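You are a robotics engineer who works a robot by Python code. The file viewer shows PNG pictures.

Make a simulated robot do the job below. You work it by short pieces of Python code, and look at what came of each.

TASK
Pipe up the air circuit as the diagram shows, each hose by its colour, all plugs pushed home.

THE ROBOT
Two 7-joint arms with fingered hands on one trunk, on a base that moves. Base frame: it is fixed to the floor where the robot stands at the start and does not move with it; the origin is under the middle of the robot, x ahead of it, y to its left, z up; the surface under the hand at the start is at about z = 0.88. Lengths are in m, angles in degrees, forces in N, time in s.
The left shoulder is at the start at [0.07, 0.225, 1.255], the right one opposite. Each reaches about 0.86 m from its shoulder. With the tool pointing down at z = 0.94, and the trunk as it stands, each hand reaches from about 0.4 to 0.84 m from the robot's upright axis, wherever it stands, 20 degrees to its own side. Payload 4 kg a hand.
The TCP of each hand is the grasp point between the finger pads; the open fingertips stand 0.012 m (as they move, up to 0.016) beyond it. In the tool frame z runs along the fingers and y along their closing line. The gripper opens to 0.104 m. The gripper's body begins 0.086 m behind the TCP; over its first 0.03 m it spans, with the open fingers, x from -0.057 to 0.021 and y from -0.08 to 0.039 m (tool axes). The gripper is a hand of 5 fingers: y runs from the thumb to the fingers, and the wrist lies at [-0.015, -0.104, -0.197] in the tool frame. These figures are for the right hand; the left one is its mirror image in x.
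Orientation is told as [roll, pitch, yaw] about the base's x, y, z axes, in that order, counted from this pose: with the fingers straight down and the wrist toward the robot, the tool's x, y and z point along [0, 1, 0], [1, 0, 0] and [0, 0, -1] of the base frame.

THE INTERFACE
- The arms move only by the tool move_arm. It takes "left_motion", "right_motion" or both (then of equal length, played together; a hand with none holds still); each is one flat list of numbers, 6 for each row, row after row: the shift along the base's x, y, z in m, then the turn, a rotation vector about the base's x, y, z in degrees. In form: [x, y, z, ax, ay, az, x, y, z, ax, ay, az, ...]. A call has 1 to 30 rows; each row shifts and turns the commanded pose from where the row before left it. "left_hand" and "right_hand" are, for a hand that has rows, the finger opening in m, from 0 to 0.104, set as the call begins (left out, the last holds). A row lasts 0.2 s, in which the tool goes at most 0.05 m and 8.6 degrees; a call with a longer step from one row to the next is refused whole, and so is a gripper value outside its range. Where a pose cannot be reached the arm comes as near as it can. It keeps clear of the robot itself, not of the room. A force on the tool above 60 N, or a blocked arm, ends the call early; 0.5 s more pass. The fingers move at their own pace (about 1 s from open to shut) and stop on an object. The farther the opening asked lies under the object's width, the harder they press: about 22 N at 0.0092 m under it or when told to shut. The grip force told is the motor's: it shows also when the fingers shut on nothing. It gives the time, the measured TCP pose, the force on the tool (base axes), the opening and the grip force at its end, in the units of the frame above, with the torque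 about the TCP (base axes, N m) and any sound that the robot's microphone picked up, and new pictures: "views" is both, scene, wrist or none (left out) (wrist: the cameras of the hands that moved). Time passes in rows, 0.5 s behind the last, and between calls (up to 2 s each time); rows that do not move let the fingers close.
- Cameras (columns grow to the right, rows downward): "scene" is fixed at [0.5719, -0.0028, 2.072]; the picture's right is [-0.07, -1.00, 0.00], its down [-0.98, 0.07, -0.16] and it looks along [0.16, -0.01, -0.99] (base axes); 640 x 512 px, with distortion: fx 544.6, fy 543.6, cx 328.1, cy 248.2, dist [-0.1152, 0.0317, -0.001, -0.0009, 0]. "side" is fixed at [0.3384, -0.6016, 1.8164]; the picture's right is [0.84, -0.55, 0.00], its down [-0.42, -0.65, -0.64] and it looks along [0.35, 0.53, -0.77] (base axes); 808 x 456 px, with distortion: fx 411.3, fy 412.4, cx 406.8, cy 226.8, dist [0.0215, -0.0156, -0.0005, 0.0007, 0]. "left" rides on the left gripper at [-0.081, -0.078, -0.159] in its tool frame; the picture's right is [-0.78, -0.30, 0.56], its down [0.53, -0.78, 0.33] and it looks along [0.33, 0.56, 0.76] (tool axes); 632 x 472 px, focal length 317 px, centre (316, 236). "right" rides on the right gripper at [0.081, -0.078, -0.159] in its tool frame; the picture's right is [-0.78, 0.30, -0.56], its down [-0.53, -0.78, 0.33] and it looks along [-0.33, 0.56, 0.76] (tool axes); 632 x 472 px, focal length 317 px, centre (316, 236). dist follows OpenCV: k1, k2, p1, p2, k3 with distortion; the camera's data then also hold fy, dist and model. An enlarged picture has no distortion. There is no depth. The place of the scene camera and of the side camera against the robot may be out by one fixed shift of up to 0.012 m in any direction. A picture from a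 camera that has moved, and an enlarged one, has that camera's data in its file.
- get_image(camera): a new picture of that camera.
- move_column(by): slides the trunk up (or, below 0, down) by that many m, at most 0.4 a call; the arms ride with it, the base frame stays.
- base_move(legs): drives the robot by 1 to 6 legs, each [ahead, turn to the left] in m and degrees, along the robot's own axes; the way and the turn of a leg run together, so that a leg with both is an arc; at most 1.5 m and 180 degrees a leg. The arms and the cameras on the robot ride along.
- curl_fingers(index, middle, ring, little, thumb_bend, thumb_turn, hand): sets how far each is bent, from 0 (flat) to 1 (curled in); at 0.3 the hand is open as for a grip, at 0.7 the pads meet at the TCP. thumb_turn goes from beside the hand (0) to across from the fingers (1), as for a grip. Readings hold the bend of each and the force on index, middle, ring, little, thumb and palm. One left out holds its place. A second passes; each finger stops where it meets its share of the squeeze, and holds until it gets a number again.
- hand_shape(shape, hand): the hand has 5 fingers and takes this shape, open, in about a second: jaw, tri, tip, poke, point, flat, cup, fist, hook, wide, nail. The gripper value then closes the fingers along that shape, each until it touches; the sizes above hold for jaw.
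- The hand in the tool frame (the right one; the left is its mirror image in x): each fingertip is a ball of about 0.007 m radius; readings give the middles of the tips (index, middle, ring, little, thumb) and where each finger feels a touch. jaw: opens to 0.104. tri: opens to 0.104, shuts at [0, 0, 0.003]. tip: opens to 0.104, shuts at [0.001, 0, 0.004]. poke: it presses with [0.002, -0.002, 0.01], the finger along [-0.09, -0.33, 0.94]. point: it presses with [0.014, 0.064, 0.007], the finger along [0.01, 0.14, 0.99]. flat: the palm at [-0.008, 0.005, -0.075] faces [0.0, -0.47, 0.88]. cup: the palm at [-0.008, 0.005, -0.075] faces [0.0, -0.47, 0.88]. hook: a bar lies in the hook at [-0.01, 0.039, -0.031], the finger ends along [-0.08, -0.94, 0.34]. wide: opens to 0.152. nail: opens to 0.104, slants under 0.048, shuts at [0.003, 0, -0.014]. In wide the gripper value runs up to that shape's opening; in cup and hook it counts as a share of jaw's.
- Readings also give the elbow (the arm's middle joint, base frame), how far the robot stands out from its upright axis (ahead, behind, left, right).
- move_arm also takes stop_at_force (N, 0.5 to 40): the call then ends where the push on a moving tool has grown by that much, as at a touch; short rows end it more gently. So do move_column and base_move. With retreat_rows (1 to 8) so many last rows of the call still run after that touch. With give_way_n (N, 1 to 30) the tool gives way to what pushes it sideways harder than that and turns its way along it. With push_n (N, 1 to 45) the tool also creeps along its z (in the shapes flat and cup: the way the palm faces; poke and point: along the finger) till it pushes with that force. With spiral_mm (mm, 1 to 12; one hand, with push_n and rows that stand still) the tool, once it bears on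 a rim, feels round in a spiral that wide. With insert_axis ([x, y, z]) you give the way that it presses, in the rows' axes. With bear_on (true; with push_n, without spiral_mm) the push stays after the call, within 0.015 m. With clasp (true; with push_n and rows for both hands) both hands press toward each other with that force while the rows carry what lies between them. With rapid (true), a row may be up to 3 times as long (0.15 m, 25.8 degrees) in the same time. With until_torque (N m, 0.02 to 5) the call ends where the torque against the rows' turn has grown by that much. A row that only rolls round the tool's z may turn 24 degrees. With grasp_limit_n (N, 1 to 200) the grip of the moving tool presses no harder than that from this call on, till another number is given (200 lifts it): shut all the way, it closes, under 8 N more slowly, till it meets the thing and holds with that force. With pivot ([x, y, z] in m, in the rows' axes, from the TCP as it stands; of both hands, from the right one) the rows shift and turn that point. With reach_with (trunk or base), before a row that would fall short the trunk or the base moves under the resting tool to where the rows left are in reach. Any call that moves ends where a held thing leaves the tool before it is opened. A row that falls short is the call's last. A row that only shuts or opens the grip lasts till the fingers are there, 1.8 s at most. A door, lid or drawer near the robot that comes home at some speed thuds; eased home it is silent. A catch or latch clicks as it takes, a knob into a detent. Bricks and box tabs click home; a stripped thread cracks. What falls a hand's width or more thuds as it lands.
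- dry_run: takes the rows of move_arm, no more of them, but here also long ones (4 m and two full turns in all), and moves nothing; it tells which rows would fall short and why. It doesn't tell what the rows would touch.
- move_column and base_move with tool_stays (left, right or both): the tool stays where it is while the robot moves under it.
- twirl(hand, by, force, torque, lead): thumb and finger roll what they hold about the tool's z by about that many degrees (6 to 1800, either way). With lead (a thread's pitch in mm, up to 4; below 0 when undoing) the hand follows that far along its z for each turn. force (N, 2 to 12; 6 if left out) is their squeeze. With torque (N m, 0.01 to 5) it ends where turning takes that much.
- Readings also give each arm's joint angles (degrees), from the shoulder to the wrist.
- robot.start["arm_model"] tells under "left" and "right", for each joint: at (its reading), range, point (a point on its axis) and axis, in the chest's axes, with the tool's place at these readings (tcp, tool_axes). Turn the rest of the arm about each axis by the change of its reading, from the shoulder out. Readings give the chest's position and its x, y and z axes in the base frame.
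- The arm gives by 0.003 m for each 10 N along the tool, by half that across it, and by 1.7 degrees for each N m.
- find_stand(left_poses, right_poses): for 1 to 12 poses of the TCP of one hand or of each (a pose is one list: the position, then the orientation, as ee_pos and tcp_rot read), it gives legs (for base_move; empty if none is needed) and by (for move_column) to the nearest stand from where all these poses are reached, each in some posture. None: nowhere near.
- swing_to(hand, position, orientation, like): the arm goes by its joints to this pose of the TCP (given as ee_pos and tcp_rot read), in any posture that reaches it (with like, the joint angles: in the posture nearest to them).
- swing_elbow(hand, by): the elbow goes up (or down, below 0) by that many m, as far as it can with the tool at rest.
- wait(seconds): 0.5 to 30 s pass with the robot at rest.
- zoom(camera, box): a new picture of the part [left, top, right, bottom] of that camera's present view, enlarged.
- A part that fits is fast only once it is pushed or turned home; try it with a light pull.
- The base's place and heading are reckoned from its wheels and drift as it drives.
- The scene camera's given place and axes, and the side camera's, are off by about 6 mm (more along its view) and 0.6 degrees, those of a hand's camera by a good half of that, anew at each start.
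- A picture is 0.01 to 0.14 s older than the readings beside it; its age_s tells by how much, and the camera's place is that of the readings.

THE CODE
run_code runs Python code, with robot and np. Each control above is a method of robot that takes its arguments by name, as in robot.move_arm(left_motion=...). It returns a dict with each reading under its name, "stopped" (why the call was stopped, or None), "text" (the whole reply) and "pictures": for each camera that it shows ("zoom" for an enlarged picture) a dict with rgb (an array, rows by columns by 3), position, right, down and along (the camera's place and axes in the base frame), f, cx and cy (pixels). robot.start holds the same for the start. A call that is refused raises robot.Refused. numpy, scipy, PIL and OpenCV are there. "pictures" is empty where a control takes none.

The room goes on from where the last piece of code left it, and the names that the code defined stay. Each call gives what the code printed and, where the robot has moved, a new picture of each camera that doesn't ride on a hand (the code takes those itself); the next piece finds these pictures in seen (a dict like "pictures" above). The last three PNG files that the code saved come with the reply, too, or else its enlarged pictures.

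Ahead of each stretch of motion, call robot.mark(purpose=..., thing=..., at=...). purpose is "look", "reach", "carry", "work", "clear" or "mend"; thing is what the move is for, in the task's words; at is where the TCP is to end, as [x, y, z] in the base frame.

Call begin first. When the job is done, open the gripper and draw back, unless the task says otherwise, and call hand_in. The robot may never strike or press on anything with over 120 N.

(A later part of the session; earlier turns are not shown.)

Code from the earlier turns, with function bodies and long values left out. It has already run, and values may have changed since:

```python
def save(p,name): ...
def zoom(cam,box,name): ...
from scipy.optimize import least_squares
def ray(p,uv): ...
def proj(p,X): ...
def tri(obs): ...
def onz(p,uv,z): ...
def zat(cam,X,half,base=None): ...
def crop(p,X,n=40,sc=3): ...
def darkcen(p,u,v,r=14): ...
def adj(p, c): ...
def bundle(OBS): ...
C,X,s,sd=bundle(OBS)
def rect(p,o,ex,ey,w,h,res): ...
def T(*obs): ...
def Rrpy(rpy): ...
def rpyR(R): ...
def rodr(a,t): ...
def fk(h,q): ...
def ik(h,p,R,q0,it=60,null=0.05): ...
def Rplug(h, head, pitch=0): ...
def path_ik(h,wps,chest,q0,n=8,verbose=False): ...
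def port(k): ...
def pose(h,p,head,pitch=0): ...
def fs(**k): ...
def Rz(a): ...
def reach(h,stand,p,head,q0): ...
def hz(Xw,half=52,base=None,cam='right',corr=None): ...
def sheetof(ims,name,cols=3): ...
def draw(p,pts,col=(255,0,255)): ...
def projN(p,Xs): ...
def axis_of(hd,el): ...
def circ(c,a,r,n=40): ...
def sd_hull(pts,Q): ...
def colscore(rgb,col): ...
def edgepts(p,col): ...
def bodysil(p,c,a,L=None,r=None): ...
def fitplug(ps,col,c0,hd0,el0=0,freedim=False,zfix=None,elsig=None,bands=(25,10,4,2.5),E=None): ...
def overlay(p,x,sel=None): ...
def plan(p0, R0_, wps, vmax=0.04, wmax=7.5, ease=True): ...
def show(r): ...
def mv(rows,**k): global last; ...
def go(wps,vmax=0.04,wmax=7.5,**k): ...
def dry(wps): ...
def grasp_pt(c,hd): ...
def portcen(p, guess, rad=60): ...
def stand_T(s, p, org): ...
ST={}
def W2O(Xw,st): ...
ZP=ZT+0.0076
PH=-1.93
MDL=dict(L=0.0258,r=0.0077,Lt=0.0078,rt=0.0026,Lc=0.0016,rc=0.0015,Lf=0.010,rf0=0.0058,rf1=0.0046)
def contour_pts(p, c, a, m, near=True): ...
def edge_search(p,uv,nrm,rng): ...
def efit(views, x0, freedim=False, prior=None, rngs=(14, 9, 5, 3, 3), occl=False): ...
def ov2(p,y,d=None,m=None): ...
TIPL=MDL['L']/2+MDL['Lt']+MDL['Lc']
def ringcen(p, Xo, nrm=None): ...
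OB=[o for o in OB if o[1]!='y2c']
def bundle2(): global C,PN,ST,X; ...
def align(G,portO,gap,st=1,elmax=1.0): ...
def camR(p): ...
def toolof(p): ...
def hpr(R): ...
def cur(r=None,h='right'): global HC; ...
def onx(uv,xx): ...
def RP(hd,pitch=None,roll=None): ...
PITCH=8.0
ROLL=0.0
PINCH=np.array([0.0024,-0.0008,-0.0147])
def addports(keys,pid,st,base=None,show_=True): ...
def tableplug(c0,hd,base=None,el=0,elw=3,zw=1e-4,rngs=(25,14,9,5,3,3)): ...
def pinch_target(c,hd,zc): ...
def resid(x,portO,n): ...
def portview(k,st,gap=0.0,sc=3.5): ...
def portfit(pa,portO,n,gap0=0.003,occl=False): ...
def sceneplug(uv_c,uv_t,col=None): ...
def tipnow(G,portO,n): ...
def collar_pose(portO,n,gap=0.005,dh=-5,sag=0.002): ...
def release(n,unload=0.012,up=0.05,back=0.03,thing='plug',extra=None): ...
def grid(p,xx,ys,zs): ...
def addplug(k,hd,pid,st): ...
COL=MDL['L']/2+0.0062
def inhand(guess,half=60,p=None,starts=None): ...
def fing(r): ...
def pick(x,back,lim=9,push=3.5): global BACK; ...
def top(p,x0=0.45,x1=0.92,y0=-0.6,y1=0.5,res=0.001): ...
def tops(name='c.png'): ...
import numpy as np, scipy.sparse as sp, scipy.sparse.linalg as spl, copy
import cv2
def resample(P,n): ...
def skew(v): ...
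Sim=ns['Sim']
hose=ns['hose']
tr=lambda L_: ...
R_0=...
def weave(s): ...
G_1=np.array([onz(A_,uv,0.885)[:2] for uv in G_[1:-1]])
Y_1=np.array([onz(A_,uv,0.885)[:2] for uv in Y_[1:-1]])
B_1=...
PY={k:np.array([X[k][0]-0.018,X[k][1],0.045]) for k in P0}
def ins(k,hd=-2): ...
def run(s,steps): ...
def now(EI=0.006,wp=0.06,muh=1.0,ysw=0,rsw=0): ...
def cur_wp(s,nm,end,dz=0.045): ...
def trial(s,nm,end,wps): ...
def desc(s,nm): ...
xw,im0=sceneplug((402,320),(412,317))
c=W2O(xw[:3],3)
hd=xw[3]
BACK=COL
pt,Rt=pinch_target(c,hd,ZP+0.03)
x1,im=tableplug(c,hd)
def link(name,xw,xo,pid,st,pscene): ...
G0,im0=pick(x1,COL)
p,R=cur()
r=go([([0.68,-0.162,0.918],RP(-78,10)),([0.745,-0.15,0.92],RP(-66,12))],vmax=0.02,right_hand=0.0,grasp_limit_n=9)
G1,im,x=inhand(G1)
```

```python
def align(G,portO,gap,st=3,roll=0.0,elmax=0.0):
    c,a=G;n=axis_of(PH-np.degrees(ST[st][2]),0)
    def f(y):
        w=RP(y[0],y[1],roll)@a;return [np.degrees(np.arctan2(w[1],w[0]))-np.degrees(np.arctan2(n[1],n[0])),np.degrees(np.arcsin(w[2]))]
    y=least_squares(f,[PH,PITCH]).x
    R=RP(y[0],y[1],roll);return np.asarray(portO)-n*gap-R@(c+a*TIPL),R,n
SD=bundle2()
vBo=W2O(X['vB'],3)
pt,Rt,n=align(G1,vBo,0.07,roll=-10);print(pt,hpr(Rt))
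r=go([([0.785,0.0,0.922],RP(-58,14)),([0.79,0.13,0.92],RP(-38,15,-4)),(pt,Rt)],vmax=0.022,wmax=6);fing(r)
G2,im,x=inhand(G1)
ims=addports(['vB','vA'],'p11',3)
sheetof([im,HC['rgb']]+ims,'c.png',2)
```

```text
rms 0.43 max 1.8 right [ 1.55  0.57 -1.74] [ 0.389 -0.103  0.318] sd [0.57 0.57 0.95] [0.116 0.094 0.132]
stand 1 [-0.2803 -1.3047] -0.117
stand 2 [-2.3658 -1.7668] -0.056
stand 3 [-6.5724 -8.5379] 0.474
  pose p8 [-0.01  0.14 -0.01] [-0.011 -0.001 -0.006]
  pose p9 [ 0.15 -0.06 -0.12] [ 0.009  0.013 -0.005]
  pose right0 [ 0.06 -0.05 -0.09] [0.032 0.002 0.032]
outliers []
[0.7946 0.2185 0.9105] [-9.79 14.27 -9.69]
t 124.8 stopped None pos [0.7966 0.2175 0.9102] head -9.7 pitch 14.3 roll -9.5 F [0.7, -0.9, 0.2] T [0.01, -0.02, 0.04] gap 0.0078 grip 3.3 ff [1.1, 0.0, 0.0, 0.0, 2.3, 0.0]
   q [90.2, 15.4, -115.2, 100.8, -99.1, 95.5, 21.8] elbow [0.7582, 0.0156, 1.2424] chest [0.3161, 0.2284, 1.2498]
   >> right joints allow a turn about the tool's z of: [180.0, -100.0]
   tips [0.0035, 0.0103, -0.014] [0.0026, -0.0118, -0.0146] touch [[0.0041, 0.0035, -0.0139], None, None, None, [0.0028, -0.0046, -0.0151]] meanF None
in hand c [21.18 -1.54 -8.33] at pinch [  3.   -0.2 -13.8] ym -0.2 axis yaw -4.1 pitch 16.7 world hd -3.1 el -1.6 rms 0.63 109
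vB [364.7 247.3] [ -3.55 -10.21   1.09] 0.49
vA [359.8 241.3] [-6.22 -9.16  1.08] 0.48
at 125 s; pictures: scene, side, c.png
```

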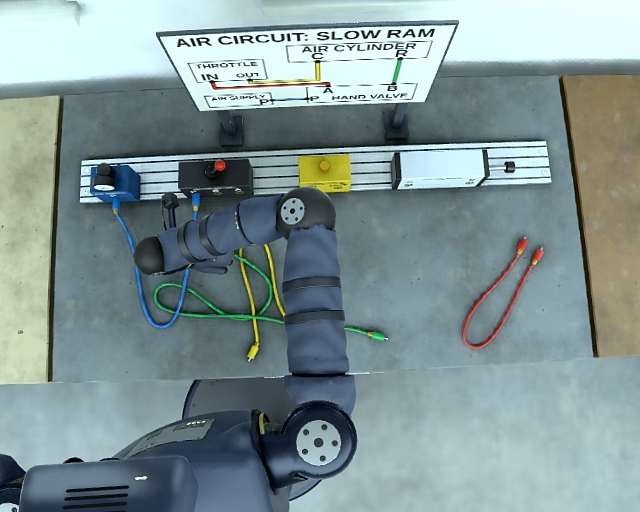

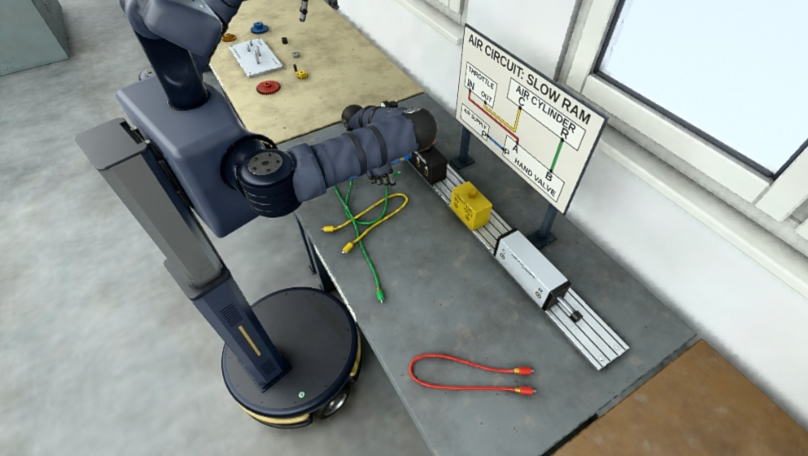

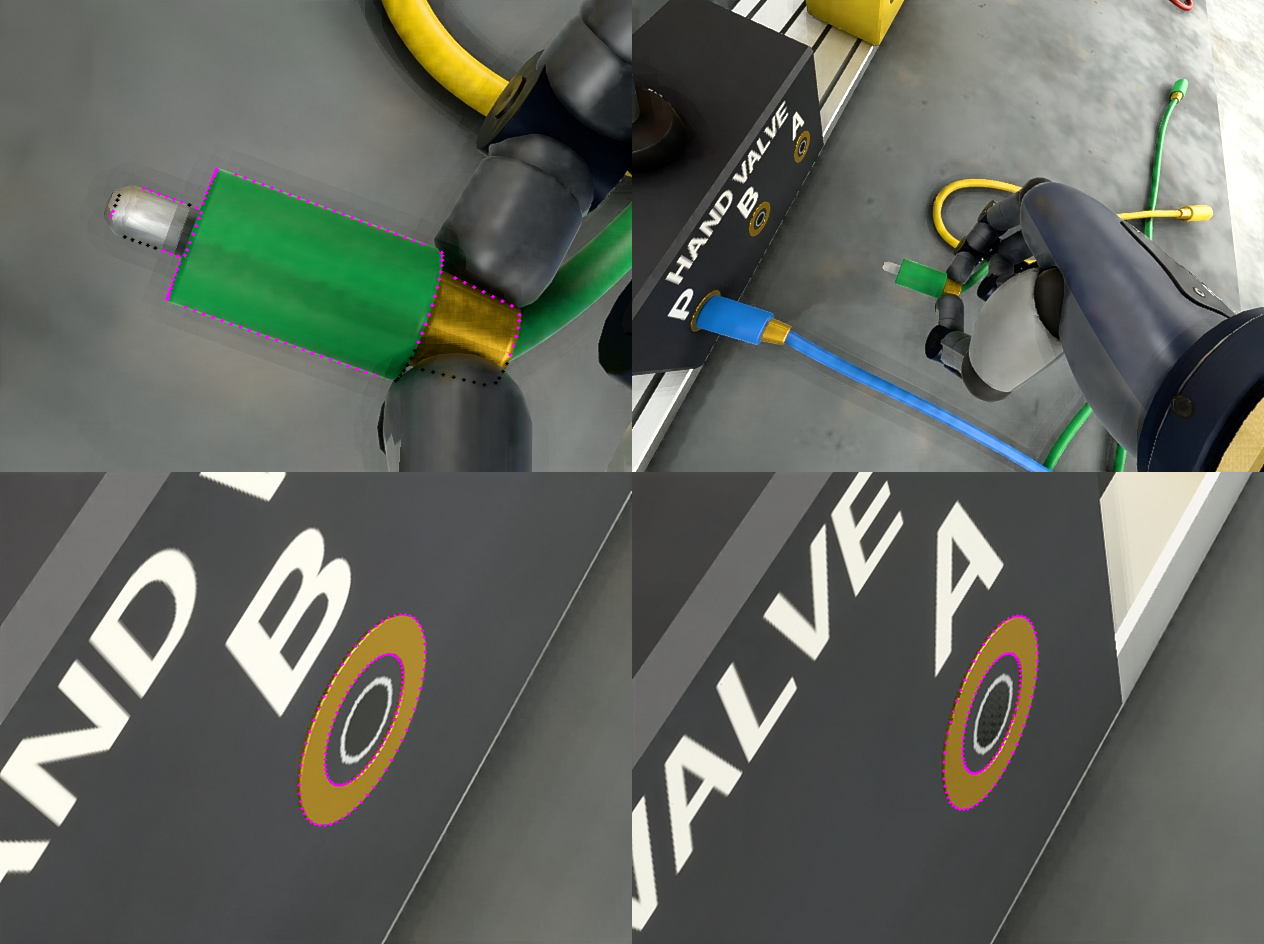

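```python
SD=bundle2()
vBo=W2O(X['vB'],3);print(vBo)
G2,im,x=inhand(G2,starts=[(0,0,0)])
pt,Rt,n=align(G2,vBo,0.007,roll=-10);print(pt,hpr(Rt));left=np.cross([0,0,1],n)
r=go([(pt-n*0.02,Rt),(pt,Rt)],vmax=0.018);fing(r)
G3,im,x=inhand(G2,starts=[(0,0,0)]);d=resid(x,vBo,n);tipnow(G2,vBo,n)
a,b=portview('vB',3,0.016,2.2)
sheetof([im,HC['rgb'],b],'c.png',3)
```

```text
rms 0.47 max 2.0 right [ 1.3   0.68 -0.9 ] [ 0.414 -0.074  0.307] sd [0.53 0.52 0.85] [0.103 0.088 0.116]
stand 1 [-0.8055 -2.7415] -0.103
stand 2 [-3.1273 -2.8555] -0.105
stand 3 [-3.3368 -6.1136] 0.16
  pose p8 [0.02 0.2  0.02] [-0.014  0.003 -0.008]
  pose p9 [ 0.16 -0.01 -0.15] [ 0.005  0.011 -0.01 ]
  pose right0 [-0.01 -0.03 -0.01] [ 0.022 -0.016  0.034]
outliers []
[0.9004 0.2112 0.9257]
in hand c [21.25 -1.47 -8.17] at pinch [  3.   -0.3 -13.9] ym -0.2 axis yaw -3.8 pitch 17.3 world hd -3.2 el -2.2 rms 0.66 108
[0.8539 0.215  0.9117] [-8.63 16.47 -9.59]
t 126.2 stopped None pos [0.8574 0.2132 0.9128] head -8.8 pitch 16.5 roll -9.8 F [0.4, -0.6, -0.2] T [0.0, 0.0, 0.02] gap 0.0078 grip 3.4 ff [1.7, 0.0, 0.1, 0.0, 2.1, 0.0]
   q [91.0, 15.9, -115.9, 92.1, -101.9, 93.3, 12.5] elbow [0.7623, 0.0135, 1.2494] chest [0.3161, 0.2283, 1.2498]
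   >> right joints allow a turn about the tool's z of: [170.0, -100.0]
   tips [0.0035, 0.0103, -0.014] [0.0024, -0.0107, -0.0152] touch [[0.0042, 0.0057, -0.0139], None, None, None, [0.003, -0.0052, -0.0148]] meanF None
in hand c [21.47 -1.5  -8.38] at pinch [  3.   -0.1 -14. ] ym 0.3 axis yaw -4.3 pitch 16.8 world hd -1.8 el 0.7 rms 0.60 118
tip from port: along -5.3 left -0.9 up 1.3 | heading err 0.2 el 0.7
tip (if unslipped) along -5.5 left -1.0 up 0.9
at 126 s; pictures: scene, side, c.png
```

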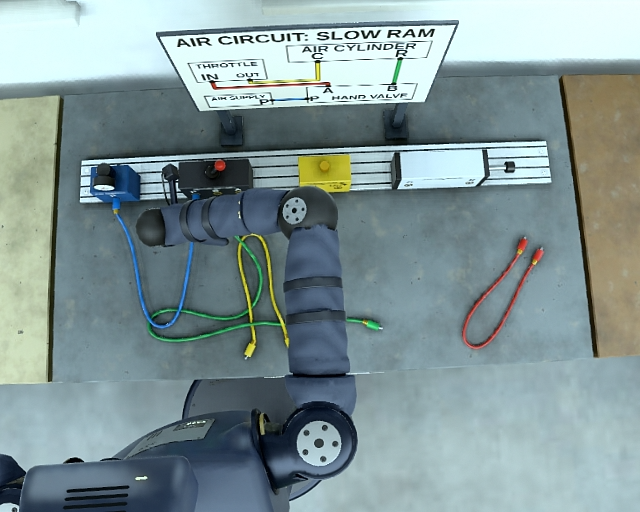

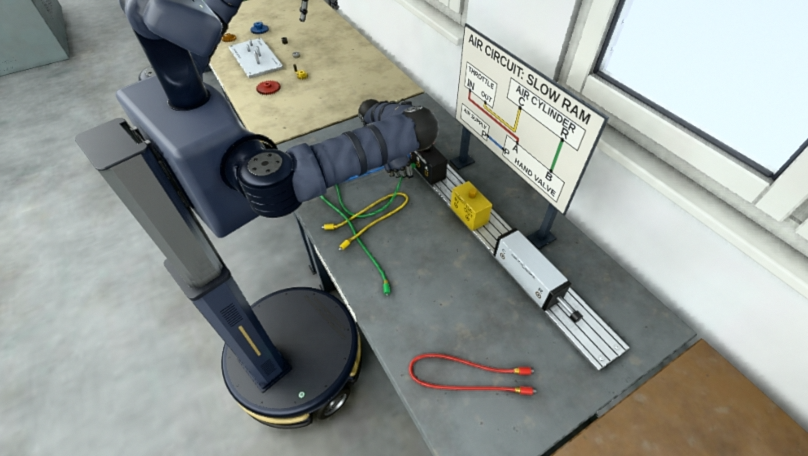

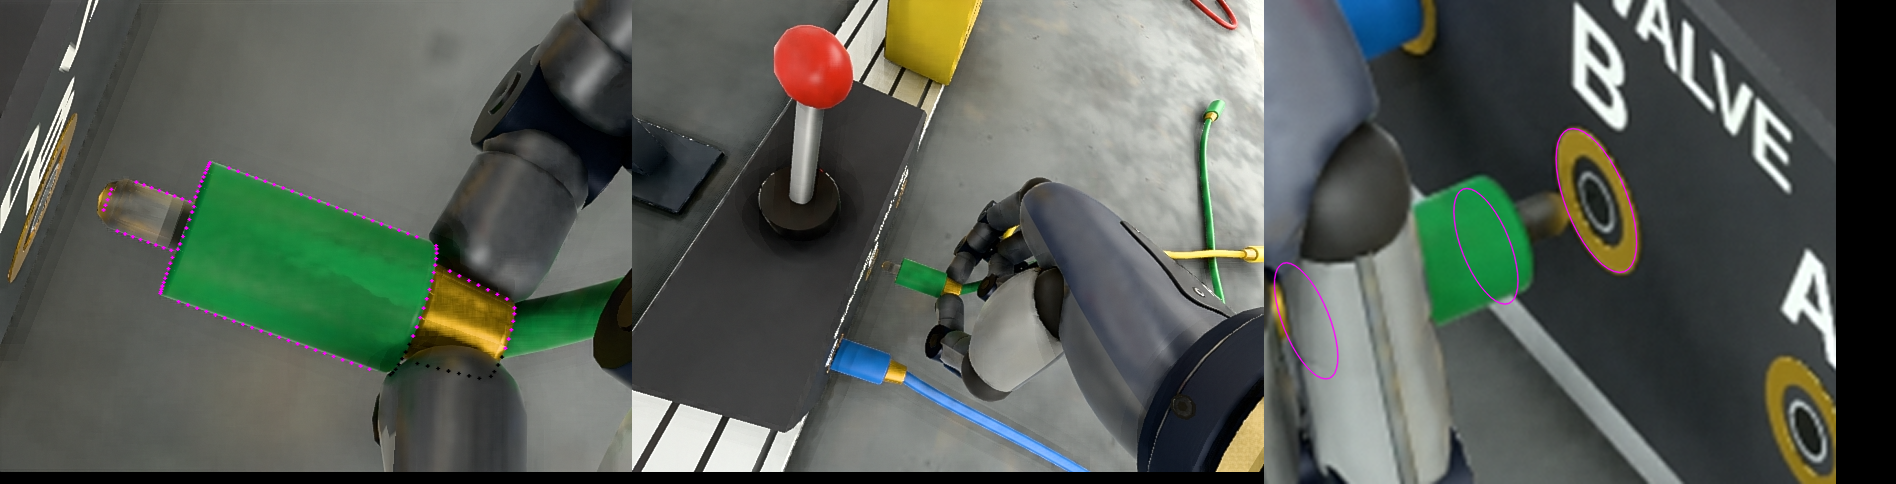

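```python
import inspect
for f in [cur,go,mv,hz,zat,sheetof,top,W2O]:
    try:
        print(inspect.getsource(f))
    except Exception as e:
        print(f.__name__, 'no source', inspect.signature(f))
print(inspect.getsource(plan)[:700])
print(ST, PITCH, ROLL, BACK, PINCH, TIPL, MDL)
p,R=cur();print(p,hpr(R))
pz=hz(vBo-n*0.012,half=60,base=HC)
x,im=portfit(adj(pz,C['right']),vBo,n,0.014)
save({'rgb':im},'a.png') if False else cv2.imwrite('a.png',im[...,::-1])
tops('c.png')
```

```text
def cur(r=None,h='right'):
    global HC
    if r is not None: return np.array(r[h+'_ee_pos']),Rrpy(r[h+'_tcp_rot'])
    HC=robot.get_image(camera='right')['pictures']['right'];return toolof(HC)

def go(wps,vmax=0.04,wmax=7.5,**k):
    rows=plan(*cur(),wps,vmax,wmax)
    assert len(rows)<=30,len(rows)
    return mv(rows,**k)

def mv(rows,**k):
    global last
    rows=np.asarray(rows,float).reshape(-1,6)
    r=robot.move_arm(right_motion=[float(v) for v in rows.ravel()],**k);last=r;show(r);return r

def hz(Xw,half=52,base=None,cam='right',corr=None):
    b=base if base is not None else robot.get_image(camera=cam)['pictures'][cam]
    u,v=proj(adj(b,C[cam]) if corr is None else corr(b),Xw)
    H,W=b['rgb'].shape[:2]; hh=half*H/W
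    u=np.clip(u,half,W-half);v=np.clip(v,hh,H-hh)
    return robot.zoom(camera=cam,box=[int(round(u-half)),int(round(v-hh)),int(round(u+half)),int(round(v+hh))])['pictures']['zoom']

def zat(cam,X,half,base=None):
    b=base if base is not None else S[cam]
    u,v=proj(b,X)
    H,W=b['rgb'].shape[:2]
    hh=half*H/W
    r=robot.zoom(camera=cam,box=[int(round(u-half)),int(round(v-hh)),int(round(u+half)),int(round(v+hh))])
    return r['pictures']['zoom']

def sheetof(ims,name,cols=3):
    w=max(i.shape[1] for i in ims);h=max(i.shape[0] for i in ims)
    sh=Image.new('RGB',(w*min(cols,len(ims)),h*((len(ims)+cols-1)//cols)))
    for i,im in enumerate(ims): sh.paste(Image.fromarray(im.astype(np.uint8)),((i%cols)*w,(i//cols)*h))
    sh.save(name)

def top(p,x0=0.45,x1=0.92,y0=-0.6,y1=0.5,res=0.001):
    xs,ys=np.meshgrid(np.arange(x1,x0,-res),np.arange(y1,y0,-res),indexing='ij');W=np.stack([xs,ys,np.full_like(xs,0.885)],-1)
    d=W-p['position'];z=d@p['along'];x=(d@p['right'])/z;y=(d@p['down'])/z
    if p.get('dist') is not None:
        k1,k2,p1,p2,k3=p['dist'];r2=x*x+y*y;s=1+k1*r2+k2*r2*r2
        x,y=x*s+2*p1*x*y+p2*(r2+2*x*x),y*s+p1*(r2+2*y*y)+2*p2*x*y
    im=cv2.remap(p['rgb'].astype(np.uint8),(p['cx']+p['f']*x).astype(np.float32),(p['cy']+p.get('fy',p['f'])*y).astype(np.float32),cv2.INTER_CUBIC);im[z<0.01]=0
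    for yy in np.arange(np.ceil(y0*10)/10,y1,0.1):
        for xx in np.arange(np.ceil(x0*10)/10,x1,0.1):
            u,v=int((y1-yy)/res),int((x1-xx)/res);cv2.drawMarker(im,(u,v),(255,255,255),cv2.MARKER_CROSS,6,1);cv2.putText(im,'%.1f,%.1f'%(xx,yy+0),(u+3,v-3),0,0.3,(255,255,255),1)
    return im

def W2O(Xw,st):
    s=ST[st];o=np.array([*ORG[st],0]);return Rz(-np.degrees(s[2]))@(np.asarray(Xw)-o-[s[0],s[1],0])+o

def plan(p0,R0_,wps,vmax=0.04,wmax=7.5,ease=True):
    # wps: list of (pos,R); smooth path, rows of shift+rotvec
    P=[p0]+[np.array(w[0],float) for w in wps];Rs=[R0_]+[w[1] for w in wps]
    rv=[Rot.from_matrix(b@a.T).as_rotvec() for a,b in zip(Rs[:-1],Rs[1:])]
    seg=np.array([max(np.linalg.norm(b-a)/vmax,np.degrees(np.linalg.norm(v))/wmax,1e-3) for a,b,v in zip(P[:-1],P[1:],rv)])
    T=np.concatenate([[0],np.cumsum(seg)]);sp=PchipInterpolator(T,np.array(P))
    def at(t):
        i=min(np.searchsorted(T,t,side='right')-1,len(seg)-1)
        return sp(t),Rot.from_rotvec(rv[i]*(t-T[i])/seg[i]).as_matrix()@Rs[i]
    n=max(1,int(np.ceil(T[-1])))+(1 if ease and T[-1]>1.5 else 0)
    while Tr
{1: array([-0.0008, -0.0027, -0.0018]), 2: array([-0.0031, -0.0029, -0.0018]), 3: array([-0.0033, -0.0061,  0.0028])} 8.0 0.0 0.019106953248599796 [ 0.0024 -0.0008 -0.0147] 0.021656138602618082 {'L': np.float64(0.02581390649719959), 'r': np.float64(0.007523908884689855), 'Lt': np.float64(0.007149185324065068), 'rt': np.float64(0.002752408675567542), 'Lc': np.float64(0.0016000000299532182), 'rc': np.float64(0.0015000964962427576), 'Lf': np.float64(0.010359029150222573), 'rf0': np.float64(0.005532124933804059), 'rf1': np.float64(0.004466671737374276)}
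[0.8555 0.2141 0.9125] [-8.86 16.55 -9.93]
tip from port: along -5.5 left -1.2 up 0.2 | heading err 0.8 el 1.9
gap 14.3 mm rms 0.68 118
at 126 s; pictures: a.png, c.png
```

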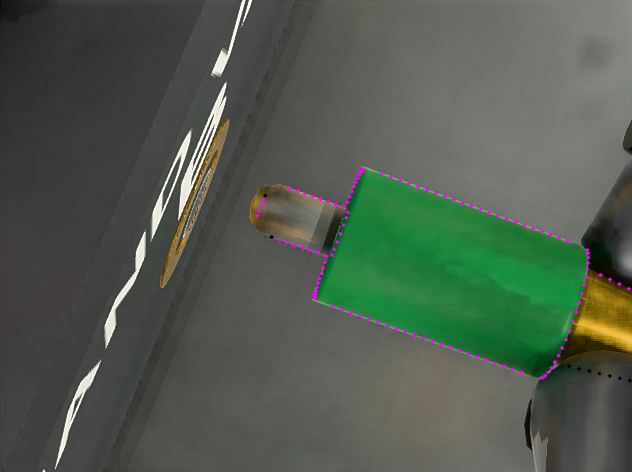

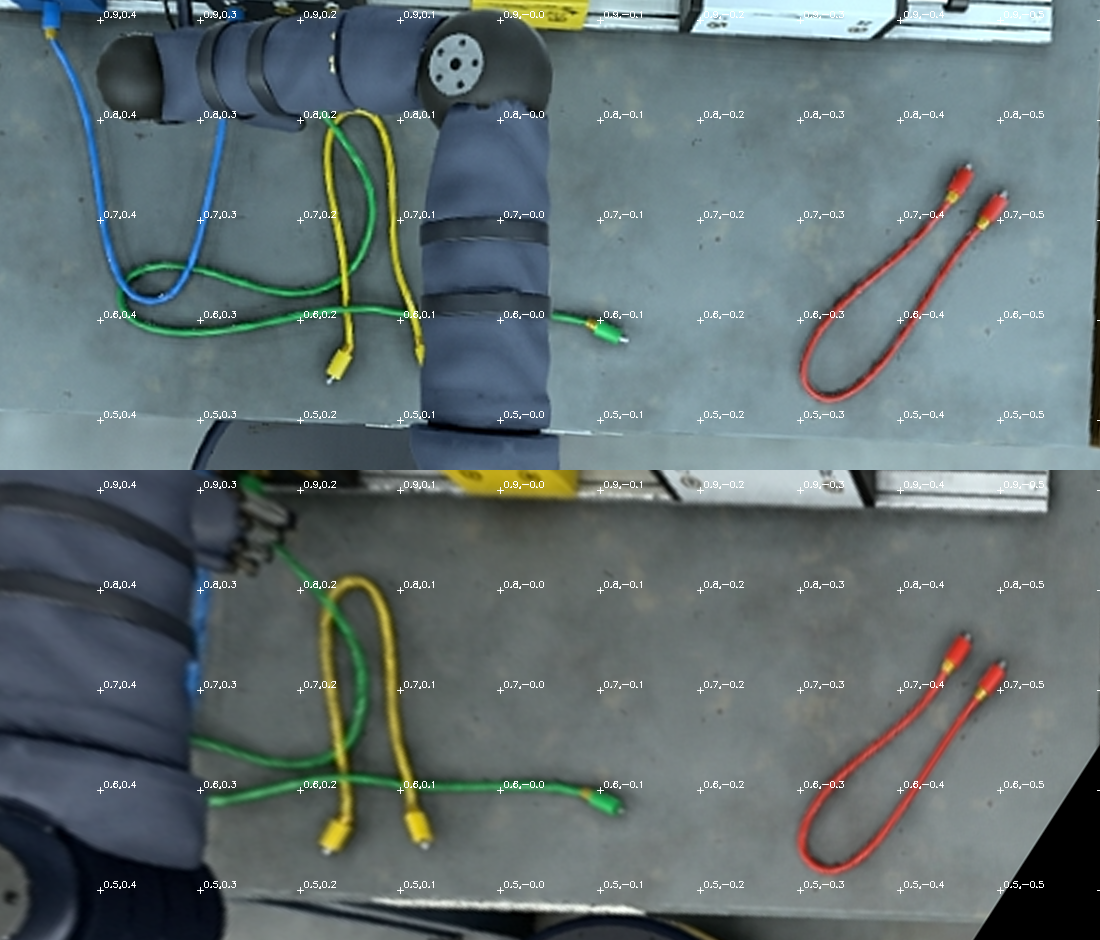

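```python
p,R=cur()
robot.mark(purpose='work',thing='green plug into valve port B',at=[float(v) for v in p+n*0.016])
corr=left*0.001+np.array([0,0,-0.0009])
rows=[list(n*0.002+corr)+[0,0,0],list(n*0.003)+[0,0,0],list(n*0.003)+[0,0,0],list(n*0.003)+[0,0,0],list(n*0.003)+[0,0,0]]
r=mv(rows,stop_at_force=14);fing(r)
tipnow(G3,vBo,n)
pz=hz(vBo-n*0.012,half=60,base=HC)
x,im=portfit(adj(pz,C['right']),vBo,n,0.006)
cv2.imwrite('a.png',im[...,::-1])
```

```text
t 127.9 stopped None pos [0.8692 0.2145 0.9108] head -8.8 pitch 16.6 roll -10.0 F [-5.9, 0.8, -0.3] T [0.0, -0.06, -0.06] gap 0.0075 grip 8.9 ff [8.0, 0.0, 0.1, 0.0, 5.3, 0.0]
   q [90.5, 15.1, -115.9, 88.7, -102.0, 92.7, 10.1] elbow [0.7571, 0.0155, 1.2434] chest [0.3143, 0.2279, 1.2502]
   >> right joints allow a turn about the tool's z of: [170.0, -100.0]
   tips [0.0035, 0.0103, -0.014] [0.0012, -0.0105, -0.0163] touch [[0.0055, 0.006, -0.0134], None, None, None, [0.0032, -0.0053, -0.0127]] meanF None
tip (if unslipped) along 7.0 left 1.0 up 1.0
tip from port: along 4.0 left -0.6 up 0.1 | heading err -1.2 el -0.3
gap 4.8 mm rms 0.69 114
at 128 s; pictures: scene, side, a.png
```

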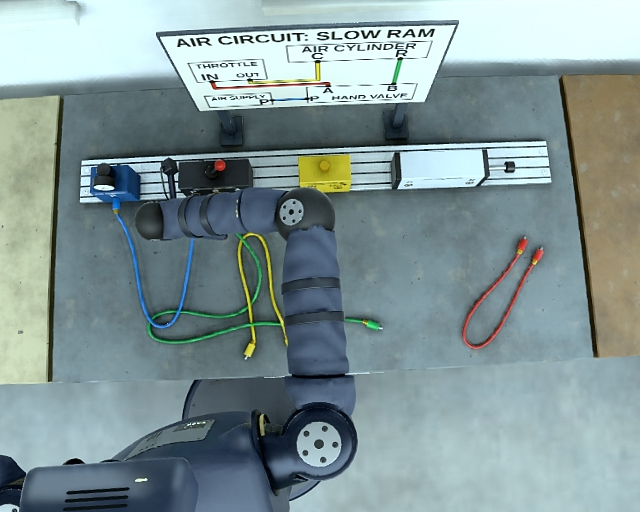

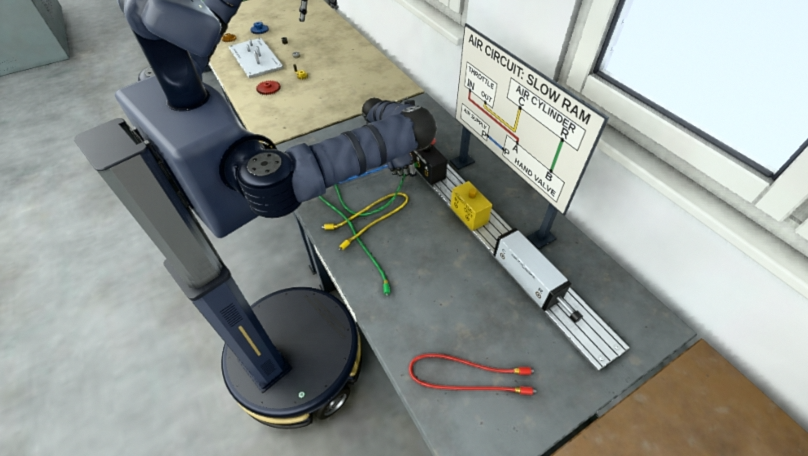

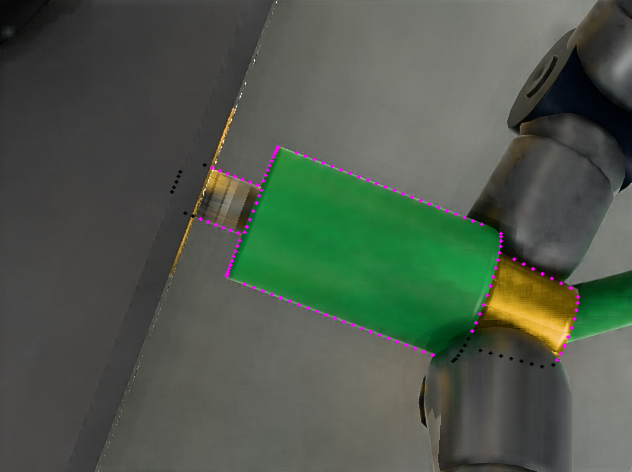

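```python
rows=[list(n*0.003)+[0,0,0]]*4
r=mv(rows,stop_at_force=18);fing(r);print(r.get('sound'),[l for l in r['text'].split('\n') if 'heard' in l])
tipnow(G3,vBo,n)
pz=hz(vBo-n*0.012,half=60,base=HC)
x,im=portfit(adj(pz,C['right']),vBo,n,0.002)
cv2.imwrite('a.png',im[...,::-1])
```

```text
t 129.2 stopped None pos [0.8751 0.2148 0.9116] head -8.8 pitch 16.4 roll -9.8 F [-13.7, -1.9, -2.6] T [0.01, -0.18, -0.07] gap 0.0075 grip 9.6 ff [13.1, 0.0, 0.0, 0.0, 6.9, 0.0]
   q [90.4, 14.9, -115.9, 86.9, -102.0, 92.3, 8.6] elbow [0.7597, 0.0166, 1.2424] chest [0.3133, 0.2286, 1.2501]
   >> right joints allow a turn about the tool's z of: [170.0, -100.0]
   >> heard: snap
   tips [0.0031, 0.0115, -0.0136] [0.0008, -0.0099, -0.0159] touch [[0.0064, 0.0067, -0.0132], None, None, None, [0.0043, -0.0053, -0.0128]] meanF None
None ['heard: snap']
tip (if unslipped) along 11.9 left 0.7 up -0.3
tip from port: along 8.1 left -0.2 up 0.2 | heading err 0.3 el 0.6
gap 0.7 mm rms 0.66 82
at 129 s; pictures: scene, side, a.png
```

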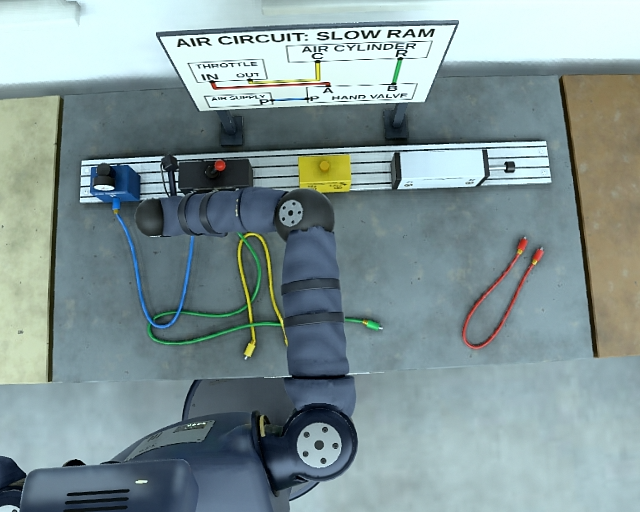

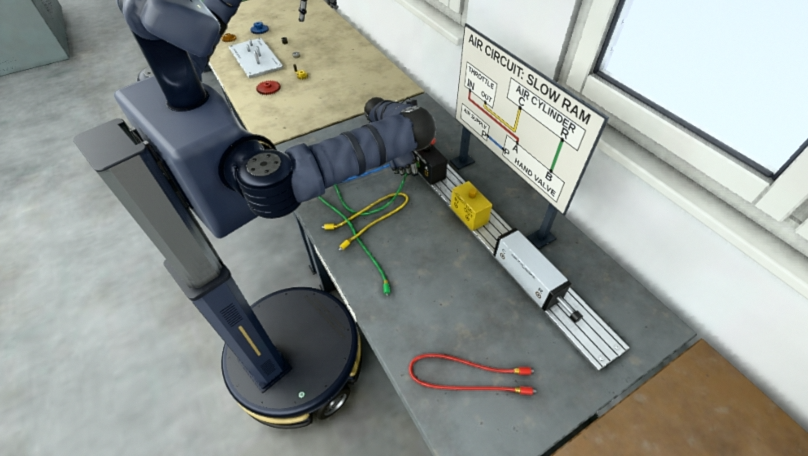

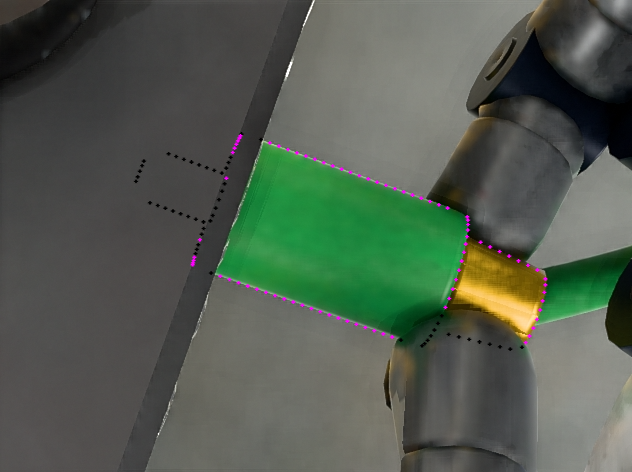

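```python
a,b=portview('vB',3,0.0,2.2)
xg,im=sceneplug((372,325),(383,328))
sheetof([a,b,im],'a.png',3)
gO=W2O(xg[:3],3);hdO=xg[3]-np.degrees(ST[3][2]);print(gO,hdO)
BACK=0.003
pt,Rt=pinch_target(gO,hdO,ZP+0.03)
p,R=cur()
dry([(p+[-0.012,0,0.022],R),(np.array([0.80,0.16,0.99]),RP(-20)),(np.array([0.66,-0.03,0.98]),RP(-70)),(pt,Rt),(pt-[0,0,0.03],Rt)])
```

```text
scene plug [   0.5874   -0.108     0.8883 -115.6806    0.455 ] rms 0.60 136
[ 0.5898 -0.1026  0.8883] -115.84040081657217
every row is in reach
right fingertips at the last pose, as now bent (base frame): [[0.59, -0.096, 0.889], [0.609, -0.086, 0.932], [0.619, -0.071, 0.935], [0.626, -0.06, 0.939], [0.61, -0.103, 0.891]]
at 129 s; pictures: scene, side, a.png
```

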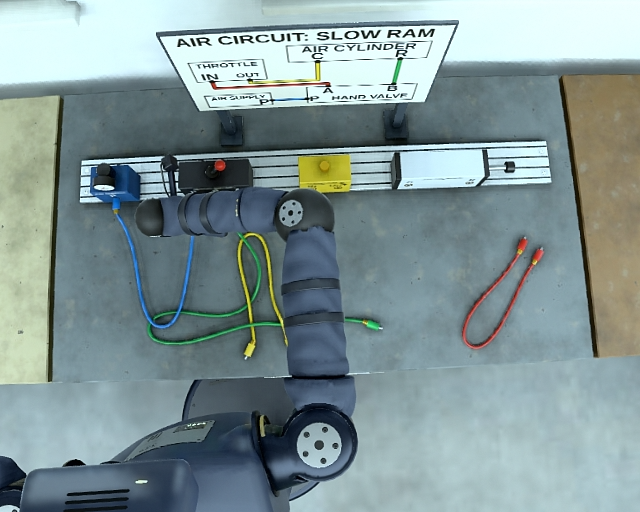

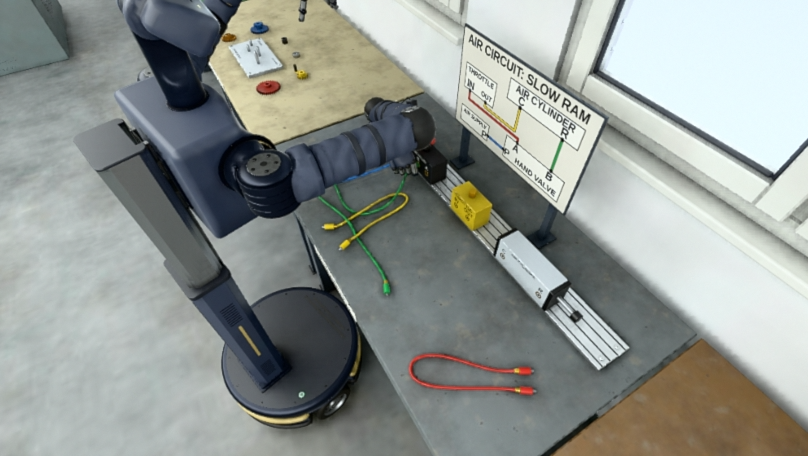

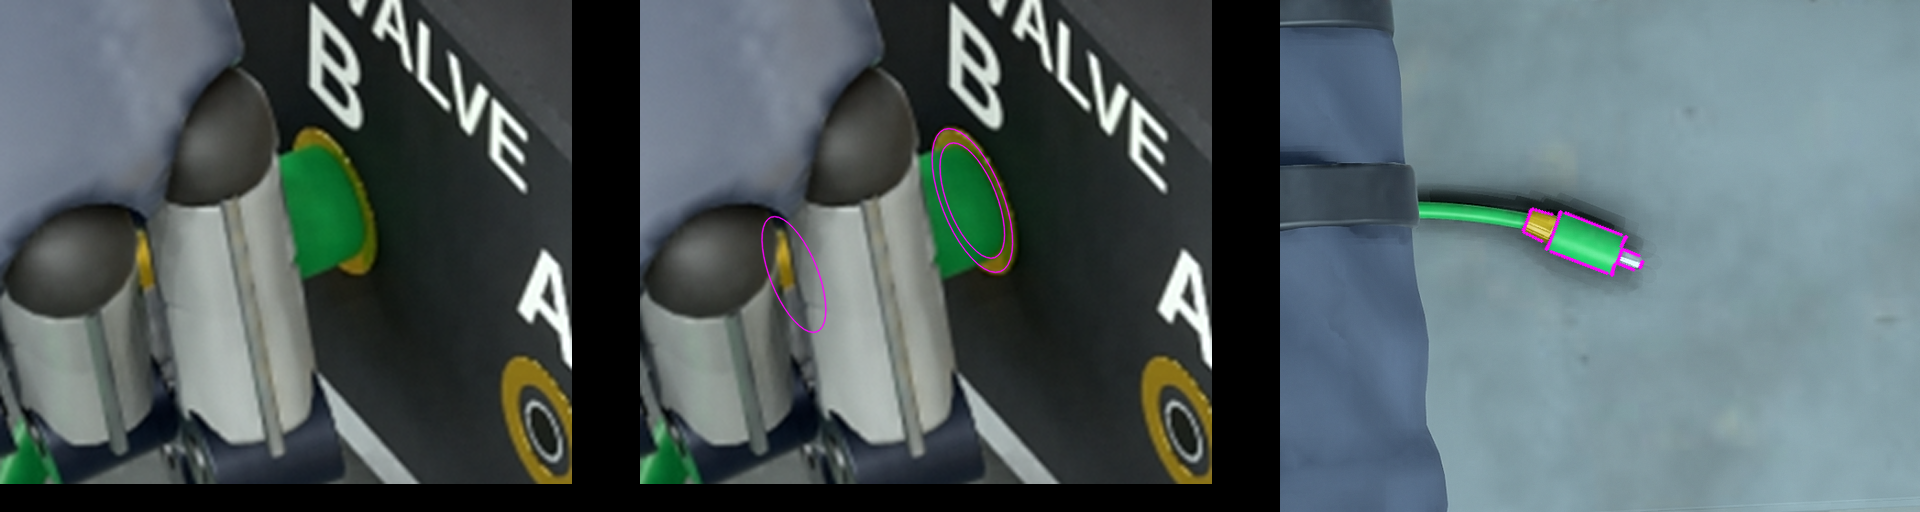

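```python
p,R=cur()
r=release(n,0.006,thing='green plug in valve port B',extra=[(p-n*0.04+[0,-0.005,0.06],RP(-12,10,-3))])
robot.mark(purpose='reach',thing='second green plug',at=[float(v) for v in pt-[0,0,0.03]])
r=go([(np.array([0.76,0.12,0.99]),RP(-40)),(np.array([0.65,-0.04,0.97]),RP(-90)),(pt,Rt)],vmax=0.04)
cur()
x,im=tableplug(gO,hdO)
cv2.imwrite('a.png',im[...,::-1]);tops()
```

```text
t 129.9 stopped None pos [0.8749 0.2152 0.9113] head -8.8 pitch 16.6 roll -9.9 F [-3.7, 0.3, -2.0] T [0.03, -0.06, -0.05] gap 0.0073 grip 9.7 ff [8.3, 0.1, 0.0, 0.1, 7.1, 0.1]
   q [90.5, 15.1, -115.9, 87.8, -102.2, 92.5, 9.2] elbow [0.7643, 0.0147, 1.244] chest [0.3153, 0.2277, 1.2506]
   >> right joints allow a turn about the tool's z of: [170.0, -100.0]
t 133.1 stopped None pos [0.8361 0.2111 0.9716] head -11.9 pitch 10.2 roll -3.0 F [0.3, -0.5, -0.8] T [0.01, 0.02, -0.01] gap 0.0259 grip 0.0 ff [0.0, 0.0, 0.0, 0.0, 0.0, 0.0]
   q [97.5, 13.1, -114.3, 89.3, -86.7, 102.6, 9.8] elbow [0.7549, 0.0282, 1.2832] chest [0.3162, 0.2272, 1.2494]
   >> right joints allow a turn about the tool's z of: [170.0, -170.0]
t 136.6 stopped None pos [ 0.5936 -0.0991  0.9033] head -115.7 pitch 8.3 roll -0.1 F [0.2, -0.1, -0.1] T [-0.04, 0.01, 0.01] gap 0.0259 grip 0.0 ff [0.1, 0.1, 0.0, 0.1, 0.1, 0.1]
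   q [101.3, 90.2, -133.0, 123.2, -75.4, 84.1, 67.6] elbow [0.508, -0.3001, 1.2413] chest [0.3155, 0.2274, 1.2503]
   >> right joints allow a turn about the tool's z of: [120.0, -110.0]
plug [   0.5923   -0.1038    0.8882 -115.9426    0.0415] rms 0.70 104
at 137 s; pictures: scene, side, a.png, c.png
```

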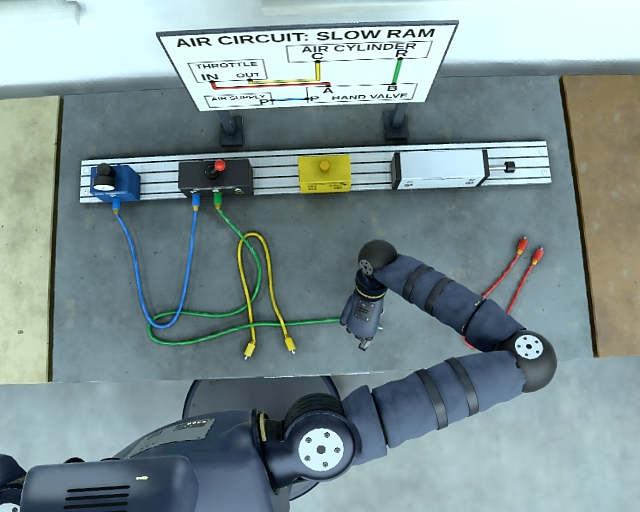

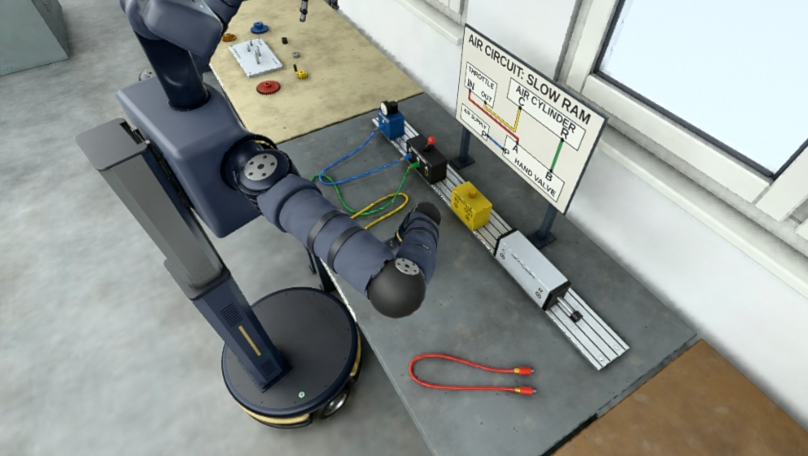

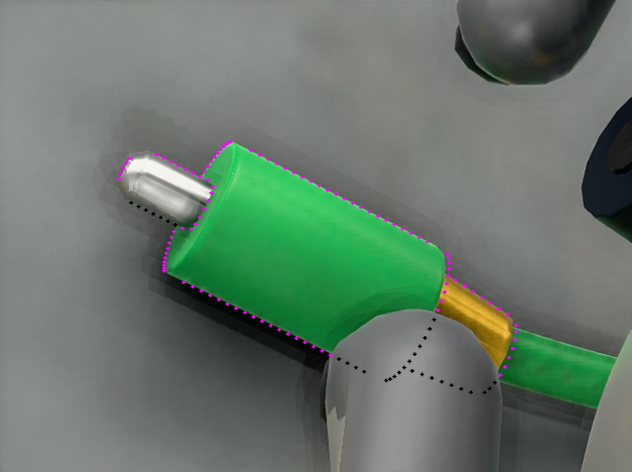

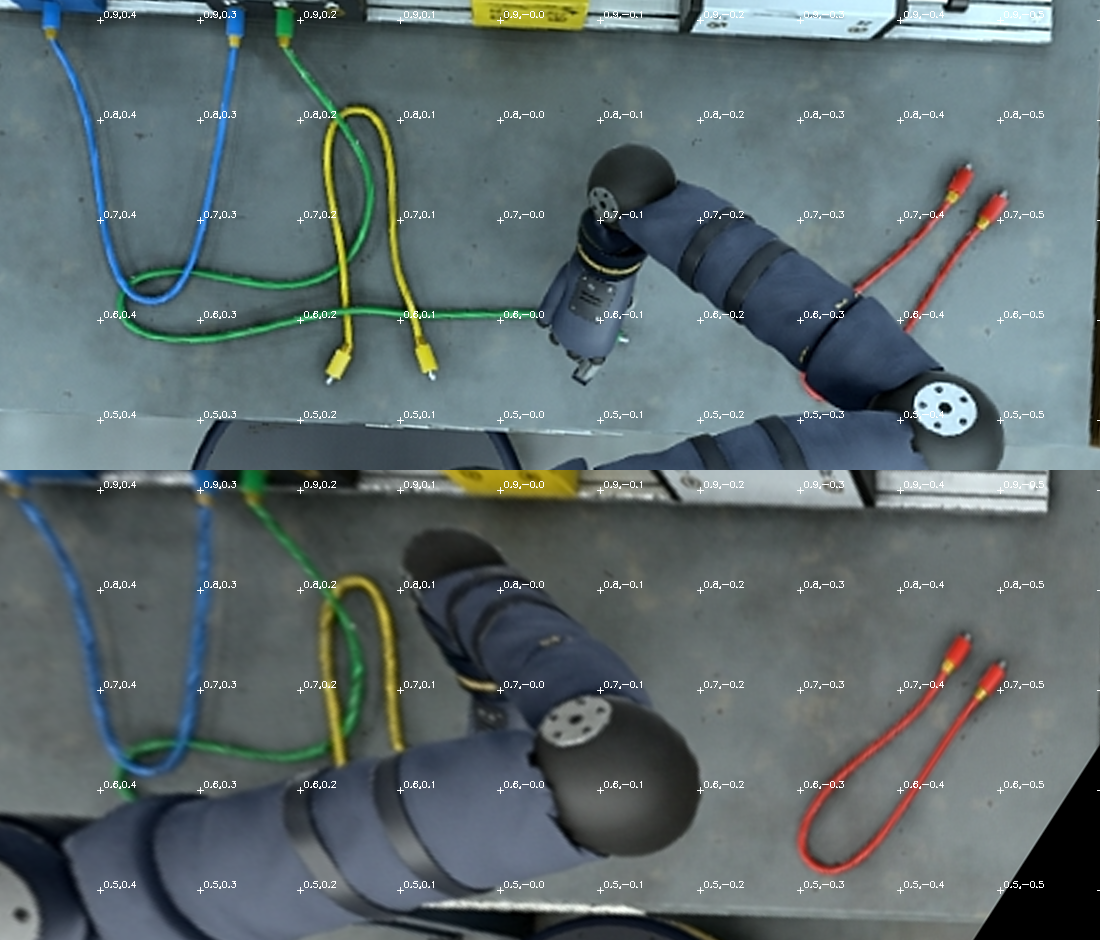

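```python
import linecache,dis
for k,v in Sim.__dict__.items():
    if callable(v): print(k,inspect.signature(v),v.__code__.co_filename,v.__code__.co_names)
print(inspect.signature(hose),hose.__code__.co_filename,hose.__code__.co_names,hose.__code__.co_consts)
import os;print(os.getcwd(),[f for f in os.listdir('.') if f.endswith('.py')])
print(np.array(G_1));print(np.array(Y_1));print(np.array(B_1));print(np.array(R_0));print(PY)
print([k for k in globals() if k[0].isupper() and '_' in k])
```

```text
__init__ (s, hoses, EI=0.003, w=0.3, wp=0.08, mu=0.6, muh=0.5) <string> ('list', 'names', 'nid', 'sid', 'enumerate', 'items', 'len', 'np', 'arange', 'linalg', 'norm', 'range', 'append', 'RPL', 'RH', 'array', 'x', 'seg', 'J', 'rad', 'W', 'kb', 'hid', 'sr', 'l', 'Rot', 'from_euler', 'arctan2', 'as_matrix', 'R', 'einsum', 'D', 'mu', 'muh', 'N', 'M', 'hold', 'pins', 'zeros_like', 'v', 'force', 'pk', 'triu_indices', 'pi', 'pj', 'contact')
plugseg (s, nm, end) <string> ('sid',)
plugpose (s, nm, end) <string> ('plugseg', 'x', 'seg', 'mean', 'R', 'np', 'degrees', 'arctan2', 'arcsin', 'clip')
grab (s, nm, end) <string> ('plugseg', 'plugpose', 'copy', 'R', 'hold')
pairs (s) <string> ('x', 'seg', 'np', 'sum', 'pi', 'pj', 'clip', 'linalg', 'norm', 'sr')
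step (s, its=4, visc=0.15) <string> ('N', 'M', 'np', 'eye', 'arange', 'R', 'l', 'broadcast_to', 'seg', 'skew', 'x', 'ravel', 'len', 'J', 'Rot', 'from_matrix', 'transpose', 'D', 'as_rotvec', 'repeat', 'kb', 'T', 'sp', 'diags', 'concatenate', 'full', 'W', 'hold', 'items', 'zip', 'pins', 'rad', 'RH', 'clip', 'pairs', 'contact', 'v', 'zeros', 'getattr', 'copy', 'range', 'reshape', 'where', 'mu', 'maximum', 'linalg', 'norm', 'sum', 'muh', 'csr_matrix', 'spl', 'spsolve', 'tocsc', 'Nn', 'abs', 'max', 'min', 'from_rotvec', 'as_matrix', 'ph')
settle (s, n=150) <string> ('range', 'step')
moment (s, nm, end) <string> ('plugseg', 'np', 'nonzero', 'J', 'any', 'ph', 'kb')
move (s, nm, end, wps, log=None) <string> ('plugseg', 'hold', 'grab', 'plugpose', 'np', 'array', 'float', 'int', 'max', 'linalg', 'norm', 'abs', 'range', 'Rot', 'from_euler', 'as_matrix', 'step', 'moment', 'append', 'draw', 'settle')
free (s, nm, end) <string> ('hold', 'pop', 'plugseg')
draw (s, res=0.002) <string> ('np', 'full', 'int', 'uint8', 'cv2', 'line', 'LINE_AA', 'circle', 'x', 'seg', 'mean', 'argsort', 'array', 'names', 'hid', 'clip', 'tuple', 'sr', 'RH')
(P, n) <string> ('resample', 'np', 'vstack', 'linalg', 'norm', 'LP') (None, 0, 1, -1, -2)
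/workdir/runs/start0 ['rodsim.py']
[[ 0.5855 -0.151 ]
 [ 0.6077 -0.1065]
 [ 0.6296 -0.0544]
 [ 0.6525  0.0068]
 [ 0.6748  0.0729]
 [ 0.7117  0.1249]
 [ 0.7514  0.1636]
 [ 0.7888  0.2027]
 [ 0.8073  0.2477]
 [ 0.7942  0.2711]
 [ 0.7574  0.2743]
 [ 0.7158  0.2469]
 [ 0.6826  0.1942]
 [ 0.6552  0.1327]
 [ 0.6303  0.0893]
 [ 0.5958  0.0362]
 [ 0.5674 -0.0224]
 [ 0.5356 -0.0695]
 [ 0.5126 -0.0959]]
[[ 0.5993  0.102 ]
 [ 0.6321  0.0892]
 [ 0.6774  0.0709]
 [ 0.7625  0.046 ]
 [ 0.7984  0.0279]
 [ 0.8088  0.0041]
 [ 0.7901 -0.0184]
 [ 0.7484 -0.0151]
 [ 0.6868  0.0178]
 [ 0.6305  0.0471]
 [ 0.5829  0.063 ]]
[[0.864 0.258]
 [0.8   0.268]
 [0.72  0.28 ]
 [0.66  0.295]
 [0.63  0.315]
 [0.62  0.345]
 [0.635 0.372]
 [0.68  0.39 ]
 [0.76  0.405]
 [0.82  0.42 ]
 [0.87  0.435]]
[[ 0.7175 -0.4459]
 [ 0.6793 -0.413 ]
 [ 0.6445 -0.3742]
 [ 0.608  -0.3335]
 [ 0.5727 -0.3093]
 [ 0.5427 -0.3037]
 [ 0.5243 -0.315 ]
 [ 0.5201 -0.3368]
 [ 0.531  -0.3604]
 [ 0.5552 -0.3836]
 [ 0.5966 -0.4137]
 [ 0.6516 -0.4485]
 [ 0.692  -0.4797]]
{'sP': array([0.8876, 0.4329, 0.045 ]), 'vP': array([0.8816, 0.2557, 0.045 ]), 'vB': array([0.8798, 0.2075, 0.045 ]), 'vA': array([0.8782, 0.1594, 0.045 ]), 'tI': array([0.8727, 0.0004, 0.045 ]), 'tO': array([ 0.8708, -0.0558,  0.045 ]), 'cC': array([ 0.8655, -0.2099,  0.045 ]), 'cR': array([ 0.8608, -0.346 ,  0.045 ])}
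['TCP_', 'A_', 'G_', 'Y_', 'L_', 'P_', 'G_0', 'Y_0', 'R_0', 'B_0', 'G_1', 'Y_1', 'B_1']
at 137 s; pictures: none, as the robot has not moved
```

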